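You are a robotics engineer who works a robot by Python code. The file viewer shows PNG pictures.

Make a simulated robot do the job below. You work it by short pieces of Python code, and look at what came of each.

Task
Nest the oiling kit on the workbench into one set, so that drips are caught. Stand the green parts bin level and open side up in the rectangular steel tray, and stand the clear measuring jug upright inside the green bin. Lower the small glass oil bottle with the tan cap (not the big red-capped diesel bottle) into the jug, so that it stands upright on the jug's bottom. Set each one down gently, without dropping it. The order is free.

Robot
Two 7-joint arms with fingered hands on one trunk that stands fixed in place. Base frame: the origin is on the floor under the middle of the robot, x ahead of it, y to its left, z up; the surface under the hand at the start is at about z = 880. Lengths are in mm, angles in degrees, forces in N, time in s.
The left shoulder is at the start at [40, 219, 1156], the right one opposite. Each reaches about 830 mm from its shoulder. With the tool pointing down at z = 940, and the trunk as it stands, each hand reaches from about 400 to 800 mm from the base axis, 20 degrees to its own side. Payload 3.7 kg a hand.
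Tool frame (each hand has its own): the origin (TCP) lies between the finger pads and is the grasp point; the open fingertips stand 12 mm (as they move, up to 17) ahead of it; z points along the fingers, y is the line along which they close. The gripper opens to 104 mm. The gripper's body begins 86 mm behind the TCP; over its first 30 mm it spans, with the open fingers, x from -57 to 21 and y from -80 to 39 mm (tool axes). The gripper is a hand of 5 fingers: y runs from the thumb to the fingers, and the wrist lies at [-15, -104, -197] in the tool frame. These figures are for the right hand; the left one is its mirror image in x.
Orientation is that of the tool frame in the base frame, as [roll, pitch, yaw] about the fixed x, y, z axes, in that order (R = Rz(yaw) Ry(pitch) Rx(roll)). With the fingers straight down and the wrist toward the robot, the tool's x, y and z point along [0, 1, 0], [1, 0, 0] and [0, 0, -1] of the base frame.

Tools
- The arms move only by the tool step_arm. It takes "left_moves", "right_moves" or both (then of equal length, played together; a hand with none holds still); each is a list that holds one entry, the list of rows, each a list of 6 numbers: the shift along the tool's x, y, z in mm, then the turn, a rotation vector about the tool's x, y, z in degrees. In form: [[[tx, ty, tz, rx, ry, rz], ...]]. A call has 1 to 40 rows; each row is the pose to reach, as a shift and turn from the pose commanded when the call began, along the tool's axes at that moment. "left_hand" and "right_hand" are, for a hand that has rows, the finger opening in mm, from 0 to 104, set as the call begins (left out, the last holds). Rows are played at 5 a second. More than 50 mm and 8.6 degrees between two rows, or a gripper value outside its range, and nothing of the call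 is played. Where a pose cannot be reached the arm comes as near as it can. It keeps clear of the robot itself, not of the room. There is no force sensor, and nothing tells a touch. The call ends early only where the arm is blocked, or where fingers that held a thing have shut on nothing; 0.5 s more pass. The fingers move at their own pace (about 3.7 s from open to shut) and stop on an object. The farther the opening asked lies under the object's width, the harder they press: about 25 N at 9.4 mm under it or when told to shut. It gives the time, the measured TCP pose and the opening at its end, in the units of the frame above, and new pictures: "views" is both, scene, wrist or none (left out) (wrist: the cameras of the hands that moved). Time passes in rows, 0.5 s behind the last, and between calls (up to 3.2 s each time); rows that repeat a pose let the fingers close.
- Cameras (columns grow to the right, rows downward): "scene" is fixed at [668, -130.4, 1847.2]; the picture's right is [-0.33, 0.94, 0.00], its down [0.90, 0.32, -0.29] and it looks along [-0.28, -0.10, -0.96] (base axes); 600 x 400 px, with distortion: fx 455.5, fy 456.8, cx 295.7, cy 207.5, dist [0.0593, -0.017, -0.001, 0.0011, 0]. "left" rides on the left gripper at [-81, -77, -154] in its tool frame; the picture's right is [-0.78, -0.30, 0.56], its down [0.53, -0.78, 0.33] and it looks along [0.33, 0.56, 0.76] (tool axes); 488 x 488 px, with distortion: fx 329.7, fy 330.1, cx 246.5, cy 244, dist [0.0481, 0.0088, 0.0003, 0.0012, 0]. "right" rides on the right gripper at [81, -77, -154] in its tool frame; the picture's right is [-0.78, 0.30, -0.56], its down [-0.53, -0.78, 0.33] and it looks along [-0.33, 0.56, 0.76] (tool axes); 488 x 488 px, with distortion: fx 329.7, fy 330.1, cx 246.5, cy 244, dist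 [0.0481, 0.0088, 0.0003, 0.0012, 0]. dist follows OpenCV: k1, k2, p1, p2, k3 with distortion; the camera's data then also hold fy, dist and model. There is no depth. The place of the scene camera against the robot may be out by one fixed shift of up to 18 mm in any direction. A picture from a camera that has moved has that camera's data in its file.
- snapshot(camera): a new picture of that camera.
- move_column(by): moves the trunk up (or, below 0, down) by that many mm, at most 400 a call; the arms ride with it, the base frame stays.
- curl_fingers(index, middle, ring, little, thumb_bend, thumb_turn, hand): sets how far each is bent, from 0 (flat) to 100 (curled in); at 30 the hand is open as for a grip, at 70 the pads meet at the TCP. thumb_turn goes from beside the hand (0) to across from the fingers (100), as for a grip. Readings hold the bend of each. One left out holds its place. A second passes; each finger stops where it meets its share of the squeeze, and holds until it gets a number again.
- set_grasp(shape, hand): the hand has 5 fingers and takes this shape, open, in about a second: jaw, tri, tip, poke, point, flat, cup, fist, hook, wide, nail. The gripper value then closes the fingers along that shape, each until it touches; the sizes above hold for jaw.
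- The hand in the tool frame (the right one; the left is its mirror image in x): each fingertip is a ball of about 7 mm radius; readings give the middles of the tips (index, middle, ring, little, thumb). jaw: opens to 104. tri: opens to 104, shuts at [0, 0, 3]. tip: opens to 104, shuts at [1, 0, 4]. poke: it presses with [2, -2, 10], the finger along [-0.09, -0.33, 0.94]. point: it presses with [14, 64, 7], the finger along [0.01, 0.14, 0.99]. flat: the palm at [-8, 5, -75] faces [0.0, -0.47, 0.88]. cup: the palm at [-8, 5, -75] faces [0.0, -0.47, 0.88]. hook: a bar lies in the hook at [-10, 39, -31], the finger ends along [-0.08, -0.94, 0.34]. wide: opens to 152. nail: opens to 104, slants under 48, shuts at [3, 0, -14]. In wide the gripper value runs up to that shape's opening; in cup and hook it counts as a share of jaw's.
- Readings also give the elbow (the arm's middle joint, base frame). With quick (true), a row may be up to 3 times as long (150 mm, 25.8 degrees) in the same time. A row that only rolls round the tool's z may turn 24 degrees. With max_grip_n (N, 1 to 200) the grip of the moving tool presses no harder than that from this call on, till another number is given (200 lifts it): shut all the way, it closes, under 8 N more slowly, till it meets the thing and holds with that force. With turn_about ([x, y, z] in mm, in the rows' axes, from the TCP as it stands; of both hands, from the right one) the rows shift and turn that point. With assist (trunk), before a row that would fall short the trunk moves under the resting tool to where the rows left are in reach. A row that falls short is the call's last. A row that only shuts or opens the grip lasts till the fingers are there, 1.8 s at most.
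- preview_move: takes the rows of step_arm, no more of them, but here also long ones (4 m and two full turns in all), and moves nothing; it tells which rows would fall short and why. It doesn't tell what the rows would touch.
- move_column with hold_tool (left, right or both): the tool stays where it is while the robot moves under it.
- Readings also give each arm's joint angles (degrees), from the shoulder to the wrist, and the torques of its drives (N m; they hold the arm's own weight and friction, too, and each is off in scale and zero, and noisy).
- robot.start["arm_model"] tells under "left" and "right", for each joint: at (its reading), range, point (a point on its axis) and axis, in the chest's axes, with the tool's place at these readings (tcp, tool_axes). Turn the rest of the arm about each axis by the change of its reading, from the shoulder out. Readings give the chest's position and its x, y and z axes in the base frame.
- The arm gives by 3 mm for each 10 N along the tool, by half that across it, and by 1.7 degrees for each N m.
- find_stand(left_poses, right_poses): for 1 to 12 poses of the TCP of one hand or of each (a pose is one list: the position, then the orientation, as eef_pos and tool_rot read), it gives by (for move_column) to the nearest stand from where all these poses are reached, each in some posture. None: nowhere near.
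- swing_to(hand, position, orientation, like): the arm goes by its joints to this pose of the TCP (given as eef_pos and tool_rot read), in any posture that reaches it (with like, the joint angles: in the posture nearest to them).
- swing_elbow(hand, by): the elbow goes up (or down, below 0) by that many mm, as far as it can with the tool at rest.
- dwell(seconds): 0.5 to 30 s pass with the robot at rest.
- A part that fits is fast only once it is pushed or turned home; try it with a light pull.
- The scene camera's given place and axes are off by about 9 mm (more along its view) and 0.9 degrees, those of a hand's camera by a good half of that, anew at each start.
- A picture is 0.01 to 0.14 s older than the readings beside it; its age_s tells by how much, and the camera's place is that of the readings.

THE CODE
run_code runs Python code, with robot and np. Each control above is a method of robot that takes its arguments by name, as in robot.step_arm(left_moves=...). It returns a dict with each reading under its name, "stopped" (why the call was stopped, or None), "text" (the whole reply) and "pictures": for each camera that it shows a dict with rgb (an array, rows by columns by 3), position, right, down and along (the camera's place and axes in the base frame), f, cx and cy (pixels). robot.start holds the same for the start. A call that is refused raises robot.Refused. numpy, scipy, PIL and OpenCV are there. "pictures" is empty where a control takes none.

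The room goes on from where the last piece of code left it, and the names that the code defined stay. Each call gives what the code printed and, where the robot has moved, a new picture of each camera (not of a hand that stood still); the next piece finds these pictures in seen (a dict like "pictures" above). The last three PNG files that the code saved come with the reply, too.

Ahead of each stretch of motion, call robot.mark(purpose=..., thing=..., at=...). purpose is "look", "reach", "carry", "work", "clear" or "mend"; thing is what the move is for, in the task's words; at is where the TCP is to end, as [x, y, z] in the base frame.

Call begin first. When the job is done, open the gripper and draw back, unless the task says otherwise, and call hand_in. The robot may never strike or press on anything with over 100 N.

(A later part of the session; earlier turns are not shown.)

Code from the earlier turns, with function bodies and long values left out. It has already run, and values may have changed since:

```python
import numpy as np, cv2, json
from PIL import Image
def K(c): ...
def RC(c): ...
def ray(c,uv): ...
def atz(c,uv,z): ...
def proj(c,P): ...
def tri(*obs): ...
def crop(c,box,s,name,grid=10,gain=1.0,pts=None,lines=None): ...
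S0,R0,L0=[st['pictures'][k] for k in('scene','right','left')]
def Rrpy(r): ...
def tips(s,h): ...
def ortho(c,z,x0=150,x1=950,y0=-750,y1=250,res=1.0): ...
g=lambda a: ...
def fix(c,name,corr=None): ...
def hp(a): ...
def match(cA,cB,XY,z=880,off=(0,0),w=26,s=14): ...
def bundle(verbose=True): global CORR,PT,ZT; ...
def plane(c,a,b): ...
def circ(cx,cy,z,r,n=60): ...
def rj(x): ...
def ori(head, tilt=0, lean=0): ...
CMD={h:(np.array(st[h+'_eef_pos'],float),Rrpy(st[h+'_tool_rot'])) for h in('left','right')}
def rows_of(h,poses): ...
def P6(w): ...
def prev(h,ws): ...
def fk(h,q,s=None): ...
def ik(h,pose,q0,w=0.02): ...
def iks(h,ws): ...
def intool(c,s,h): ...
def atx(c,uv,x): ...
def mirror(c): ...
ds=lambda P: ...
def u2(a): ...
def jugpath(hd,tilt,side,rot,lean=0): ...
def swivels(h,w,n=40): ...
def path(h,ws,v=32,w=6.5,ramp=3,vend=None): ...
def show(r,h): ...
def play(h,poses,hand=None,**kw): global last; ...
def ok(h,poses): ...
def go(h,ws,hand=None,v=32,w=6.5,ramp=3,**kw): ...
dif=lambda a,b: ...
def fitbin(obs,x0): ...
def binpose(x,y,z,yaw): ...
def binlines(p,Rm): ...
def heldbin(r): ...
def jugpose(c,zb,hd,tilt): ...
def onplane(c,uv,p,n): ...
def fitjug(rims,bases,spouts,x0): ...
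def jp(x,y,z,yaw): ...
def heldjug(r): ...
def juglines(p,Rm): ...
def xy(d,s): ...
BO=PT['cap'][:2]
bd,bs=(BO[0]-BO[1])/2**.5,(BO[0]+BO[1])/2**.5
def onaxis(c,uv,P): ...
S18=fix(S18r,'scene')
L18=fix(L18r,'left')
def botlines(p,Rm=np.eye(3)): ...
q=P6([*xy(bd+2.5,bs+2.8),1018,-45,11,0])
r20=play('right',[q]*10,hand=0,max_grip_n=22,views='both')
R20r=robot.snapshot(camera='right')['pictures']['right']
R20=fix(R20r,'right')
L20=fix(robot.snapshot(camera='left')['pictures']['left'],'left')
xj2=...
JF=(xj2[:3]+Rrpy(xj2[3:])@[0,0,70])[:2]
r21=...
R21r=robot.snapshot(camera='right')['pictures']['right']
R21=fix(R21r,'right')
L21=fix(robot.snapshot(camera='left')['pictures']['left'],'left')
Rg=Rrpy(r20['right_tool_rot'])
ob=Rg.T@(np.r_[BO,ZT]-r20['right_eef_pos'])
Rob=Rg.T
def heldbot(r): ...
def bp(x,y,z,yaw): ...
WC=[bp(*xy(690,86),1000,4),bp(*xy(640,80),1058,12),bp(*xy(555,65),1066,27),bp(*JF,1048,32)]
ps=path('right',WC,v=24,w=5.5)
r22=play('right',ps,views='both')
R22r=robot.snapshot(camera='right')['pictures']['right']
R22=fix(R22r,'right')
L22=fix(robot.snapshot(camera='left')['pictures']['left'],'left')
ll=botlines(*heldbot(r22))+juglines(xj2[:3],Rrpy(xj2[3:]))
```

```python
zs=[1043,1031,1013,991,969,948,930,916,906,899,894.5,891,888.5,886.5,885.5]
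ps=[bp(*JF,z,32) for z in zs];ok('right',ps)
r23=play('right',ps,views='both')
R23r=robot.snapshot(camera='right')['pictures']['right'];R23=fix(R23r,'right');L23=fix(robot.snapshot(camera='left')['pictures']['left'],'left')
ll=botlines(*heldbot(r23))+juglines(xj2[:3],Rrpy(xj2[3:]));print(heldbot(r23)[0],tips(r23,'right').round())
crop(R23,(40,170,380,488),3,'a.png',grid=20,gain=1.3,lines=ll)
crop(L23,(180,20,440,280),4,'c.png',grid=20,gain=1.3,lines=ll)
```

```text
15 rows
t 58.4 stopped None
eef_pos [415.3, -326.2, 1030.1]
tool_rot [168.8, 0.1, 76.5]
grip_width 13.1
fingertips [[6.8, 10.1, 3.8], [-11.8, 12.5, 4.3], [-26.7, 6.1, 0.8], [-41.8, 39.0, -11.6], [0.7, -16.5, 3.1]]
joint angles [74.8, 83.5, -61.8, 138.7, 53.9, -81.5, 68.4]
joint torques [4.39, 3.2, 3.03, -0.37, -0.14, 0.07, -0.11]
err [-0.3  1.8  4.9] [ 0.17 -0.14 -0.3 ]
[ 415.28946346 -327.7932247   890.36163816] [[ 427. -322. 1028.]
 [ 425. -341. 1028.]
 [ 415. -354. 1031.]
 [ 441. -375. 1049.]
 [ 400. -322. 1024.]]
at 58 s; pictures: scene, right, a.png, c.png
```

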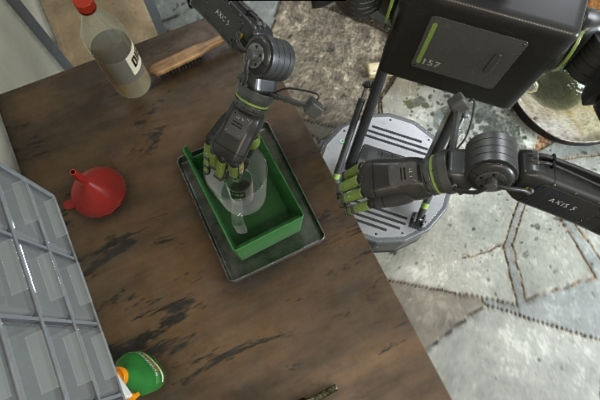

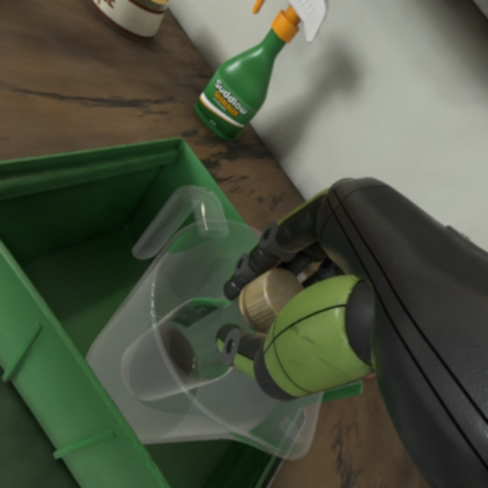

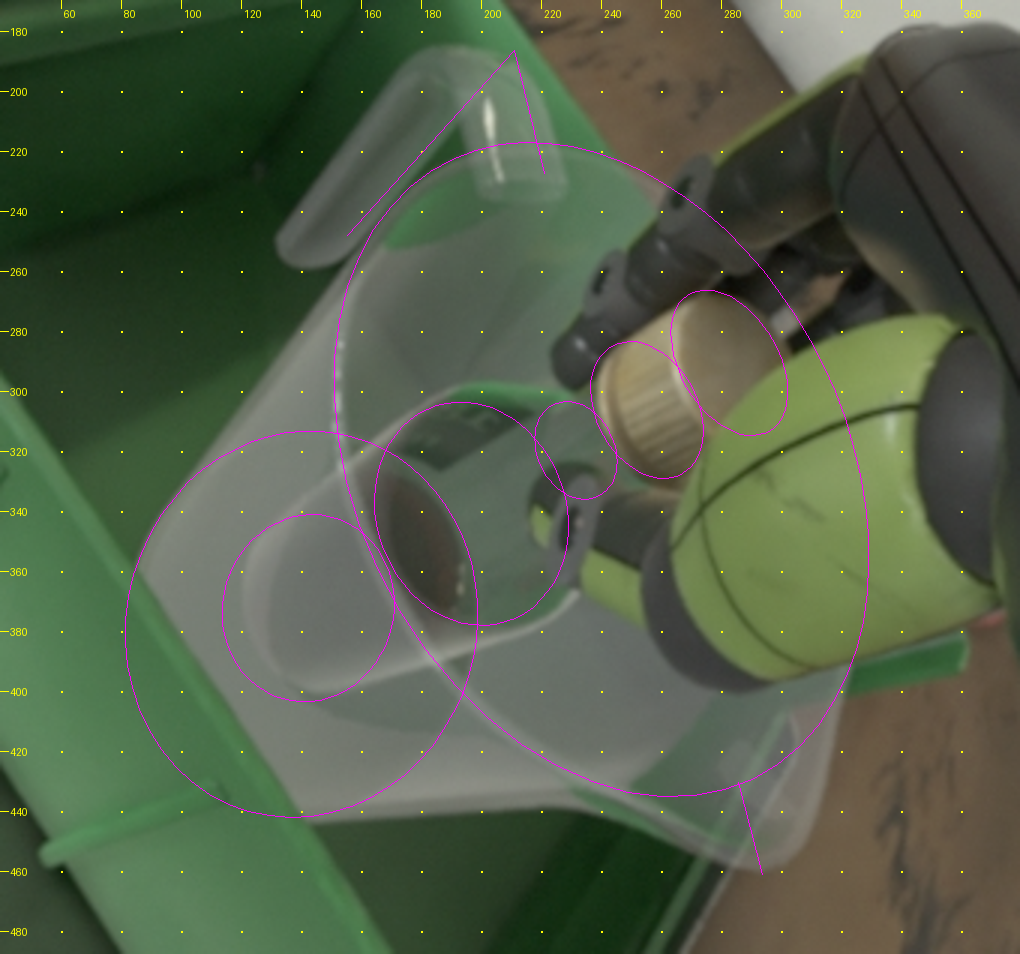

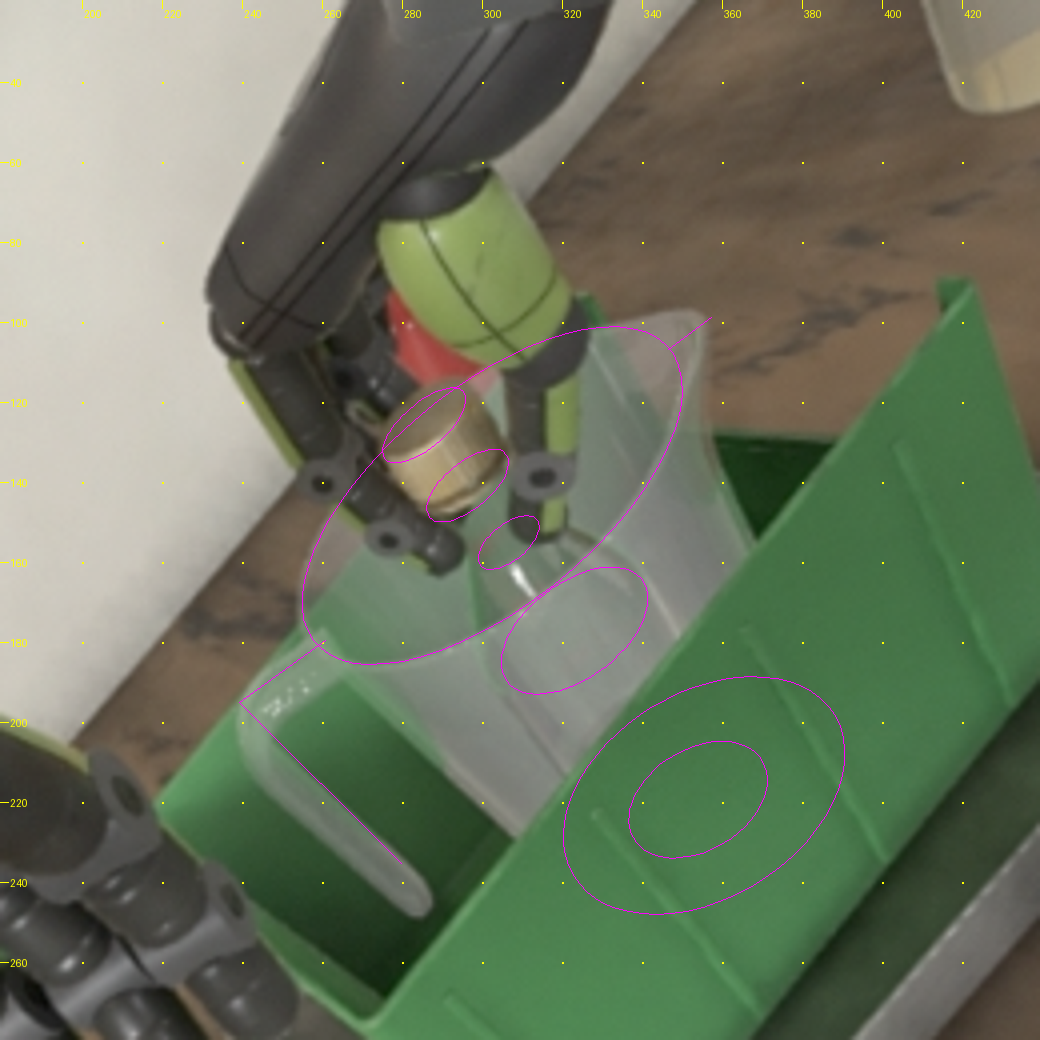

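```python
robot.mark(purpose='clear',thing='small glass oil bottle',at=[370,-410,1170])
p,Rm=CMD['right']
r24=play('right',[(p+[0,0.5,2],Rm)]+[(p+[0,0.5,3],Rm)]*4,hand=48)
if r24['right_grip_width']>42:
    r25=go('right',[(p+[0,0,62],Rm),(p+[-8,-14,105],Rm),[370,-410,1170,-8,6,0]],v=24)
    Sf=fix(robot.snapshot(camera='scene')['pictures']['scene'],'scene');Lf=fix(robot.snapshot(camera='left')['pictures']['left'],'left');Rf=fix(robot.snapshot(camera='right')['pictures']['right'],'right')
    crop(Sf,(165,100,335,290),6,'a.png',gain=1.4)
    crop(Lf,(200,60,488,380),3,'b.png',grid=20,gain=1.3)
    crop(Rf,(0,20,300,400),3,'c.png',grid=20,gain=1.3)
```

```text
5 rows
t 59.8 stopped None
eef_pos [415.3, -326.4, 1028.3]
tool_rot [169.1, 0.1, 76.6]
grip_width 49.7
fingertips [[6.4, 30.3, 4.2], [-11.1, 31.2, 3.5], [-26.4, 32.4, -0.2], [-42.3, 44.8, -13.0], [-0.7, -32.0, 3.1]]
joint angles [74.8, 83.3, -61.8, 138.5, 54.1, -81.7, 68.3]
joint torques [7.43, 2.42, 5.29, -0.45, -0.94, 0.37, 0.05]
err [-0.3  1.1  0.1] [ 0.24  0.15 -0.2 ]
12 rows
t 62.5 stopped None
eef_pos [367.7, -408.6, 1169.6]
tool_rot [174.0, 0.0, 82.3]
grip_width 48.8
fingertips [[6.4, 30.3, 4.2], [-11.1, 31.2, 3.5], [-26.4, 32.4, -0.2], [-43.7, 33.6, -11.1], [-0.7, -32.0, 3.1]]
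joint angles [94.5, 89.4, -49.5, 120.1, 86.2, -94.9, 36.0]
joint torques [4.99, -1.08, 4.64, -1.42, -0.54, 0.65, 0.01]
err [-2.3  1.4 -0.4] [-0.  -0.   0.3]
at 63 s; pictures: scene, right, a.png, b.png, c.png
```

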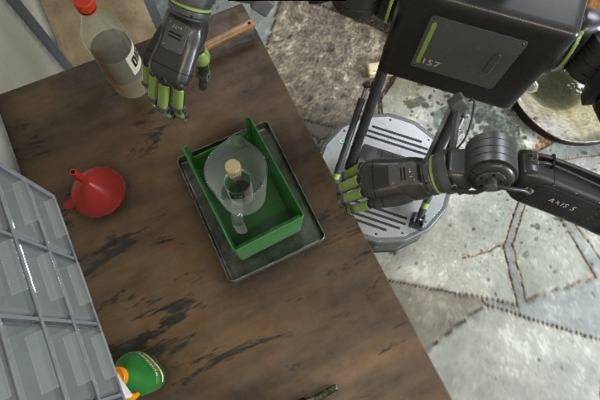

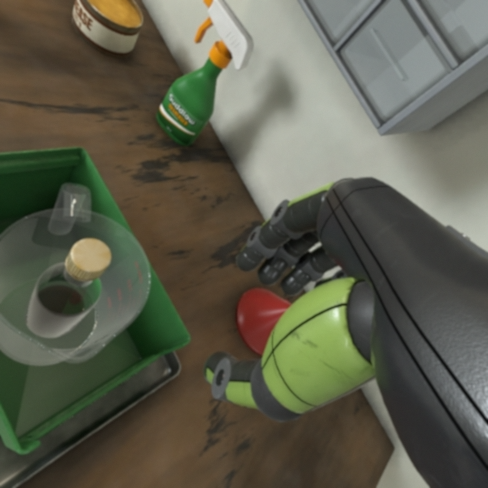

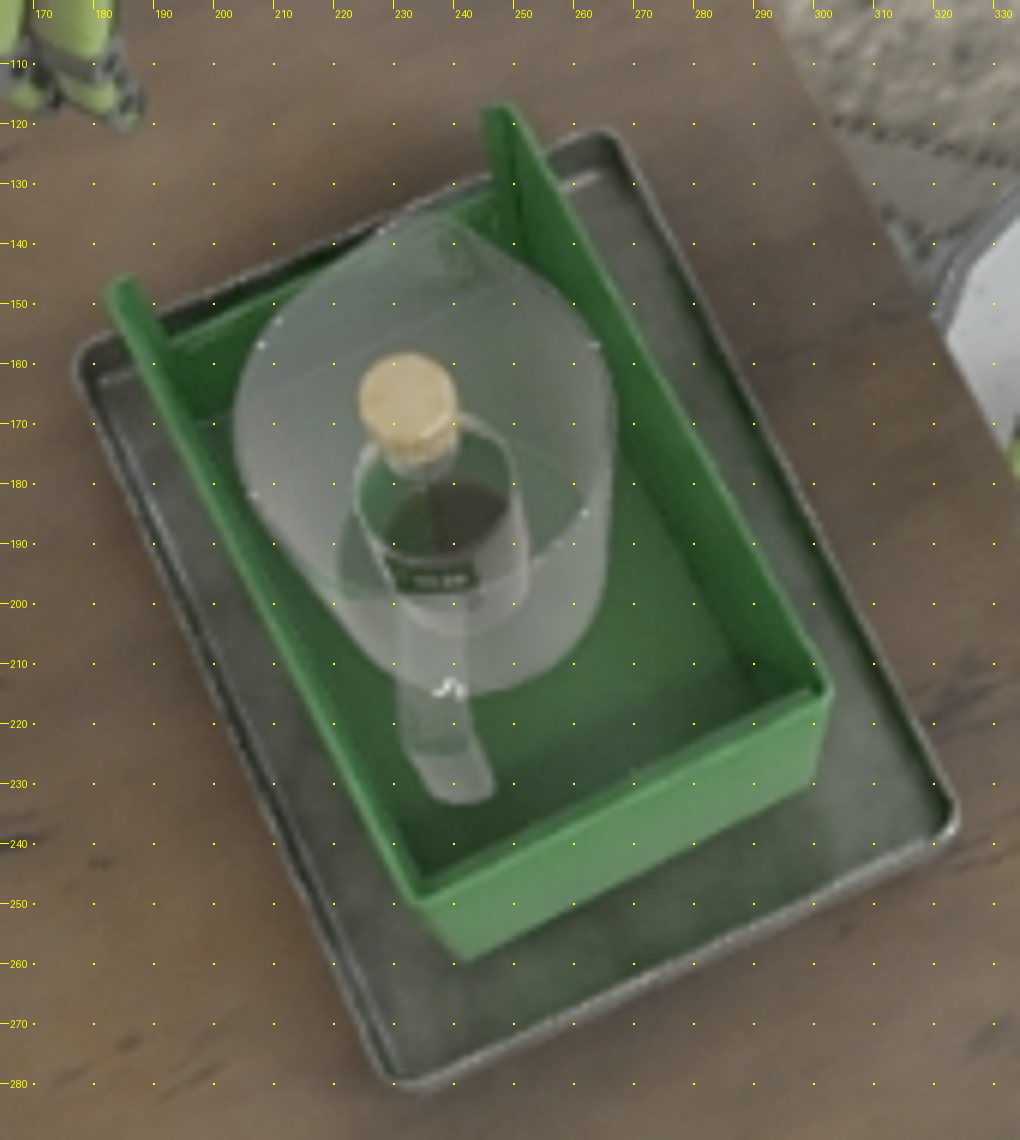

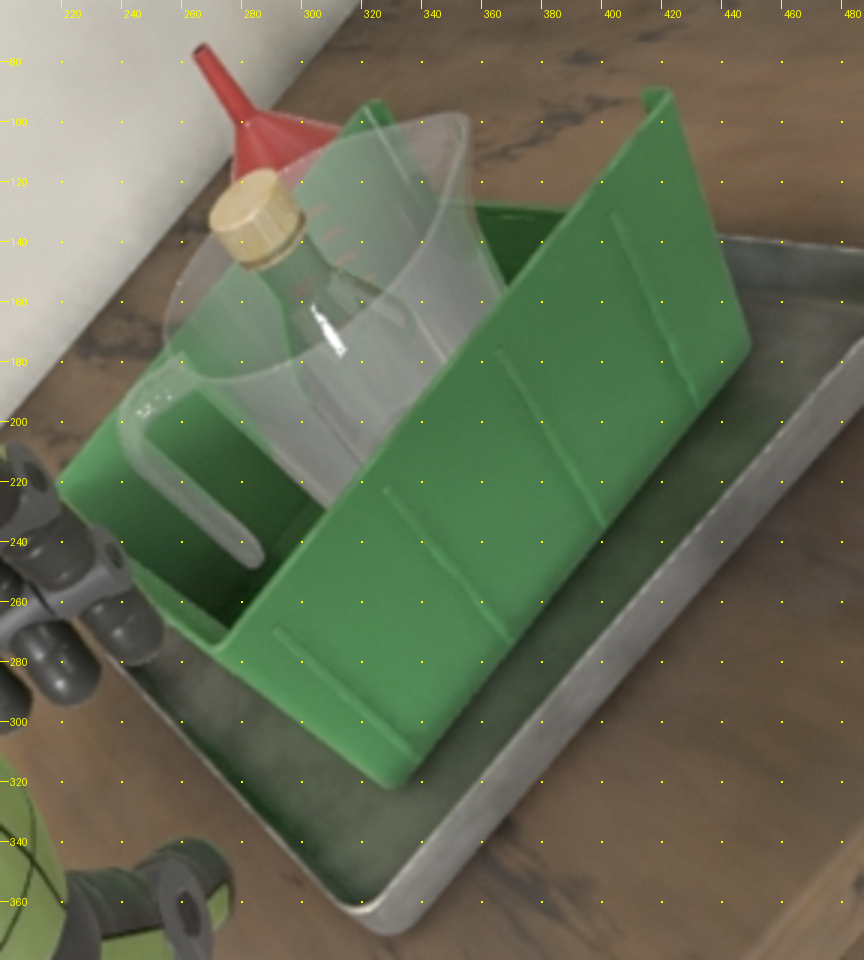

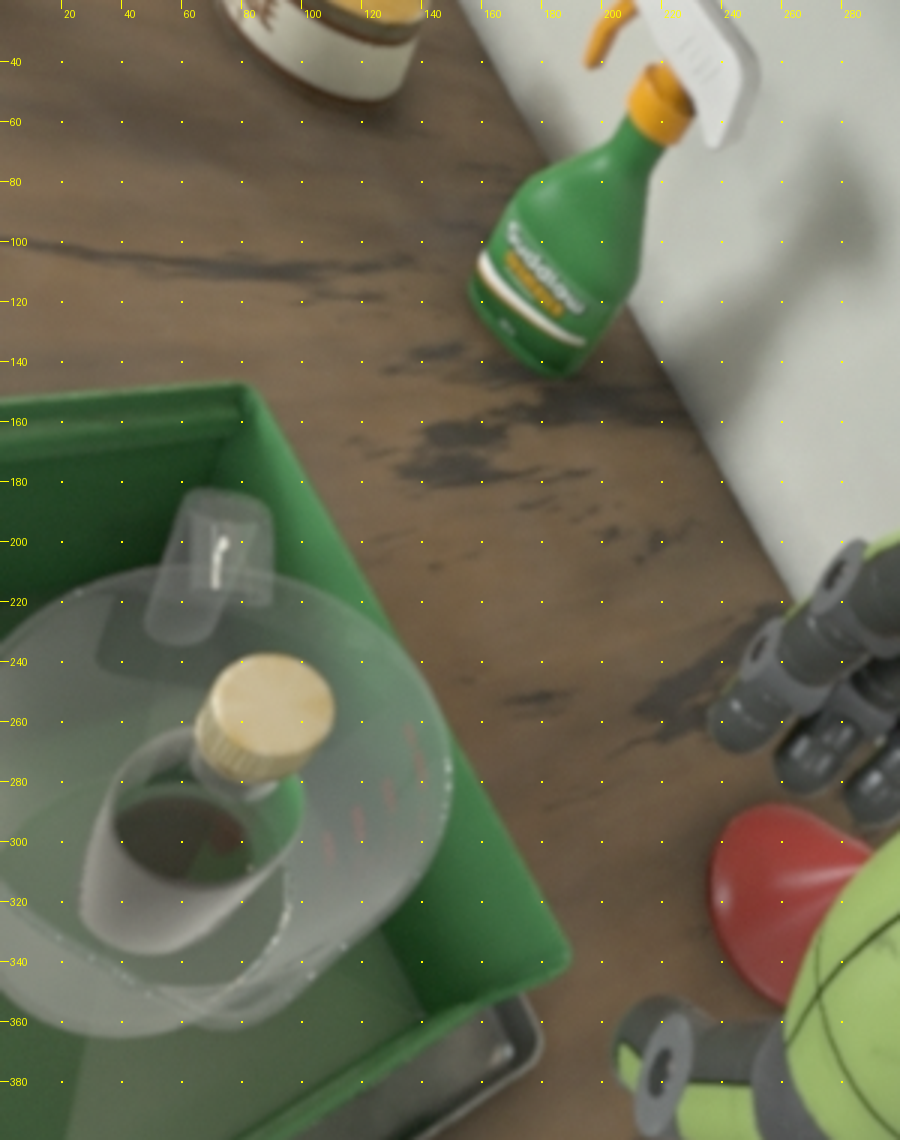

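```python
cap,e=tri((Sf,(232.3,165.7)),(Lf,(280.5,126.5)),(Rf,(90,254.5)));print('cap top',cap,e)
base,e=tri((Sf,(241.7,195)),(Rf,(50,314)));print('base',base,e,'lean',np.degrees(np.arctan2(np.hypot(*(cap-base)[:2]),(cap-base)[2])))
for n,o in [('bin2',[(Sf,(233.5,250.3)),(Rf,(82,147)),(Lf,(217.5,221))]),('bin4',[(Sf,(182,146.5)),(Rf,(190.5,341)),(Lf,(322,93))]),('bin1',[(Sf,(303.5,215)),(Lf,(272,277.5))]),('bin3',[(Sf,(249.5,116.3)),(Lf,(423,89.5))])]: print(n,tri(*o))
Image.fromarray(np.hstack([S0['rgb'],Sf['rgb'],dif(S0,Sf)])).save('a.png')
```

```text
cap top [ 419.9 -331.6 1062.3] [np.float64(0.5), np.float64(1.2), np.float64(0.8)]
base [ 420.1 -331.4  888.1] [np.float64(0.7), np.float64(0.7)] lean 0.09302915872484624
bin2 (array([ 553.2, -284.1, 1012.1]), [np.float64(5.1), np.float64(2.5), np.float64(7.0)])
bin4 (array([ 399.9, -452.4, 1010.8]), [np.float64(0.8), np.float64(0.8), np.float64(1.6)])
bin1 (array([ 450. , -180.9, 1010.3]), [np.float64(0.7), np.float64(0.7)])
bin3 (array([ 293.8, -351.2, 1011.1]), [np.float64(0.9), np.float64(0.9)])
at 63 s; pictures: a.png
```

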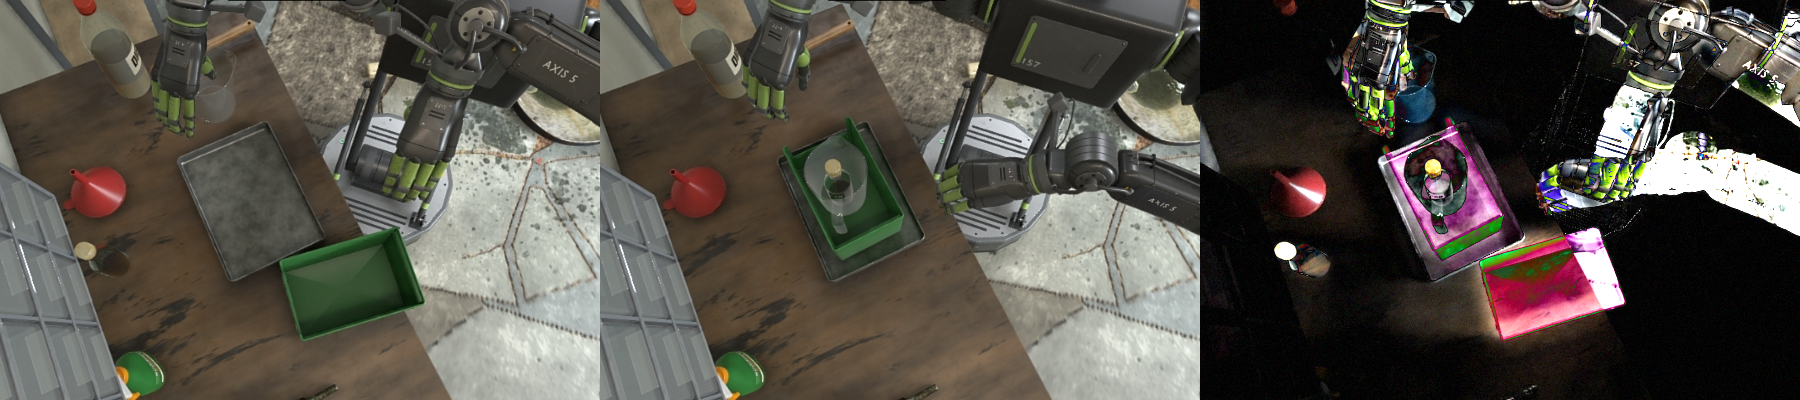

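Request:
hand_in()

```text
Handed in.
```

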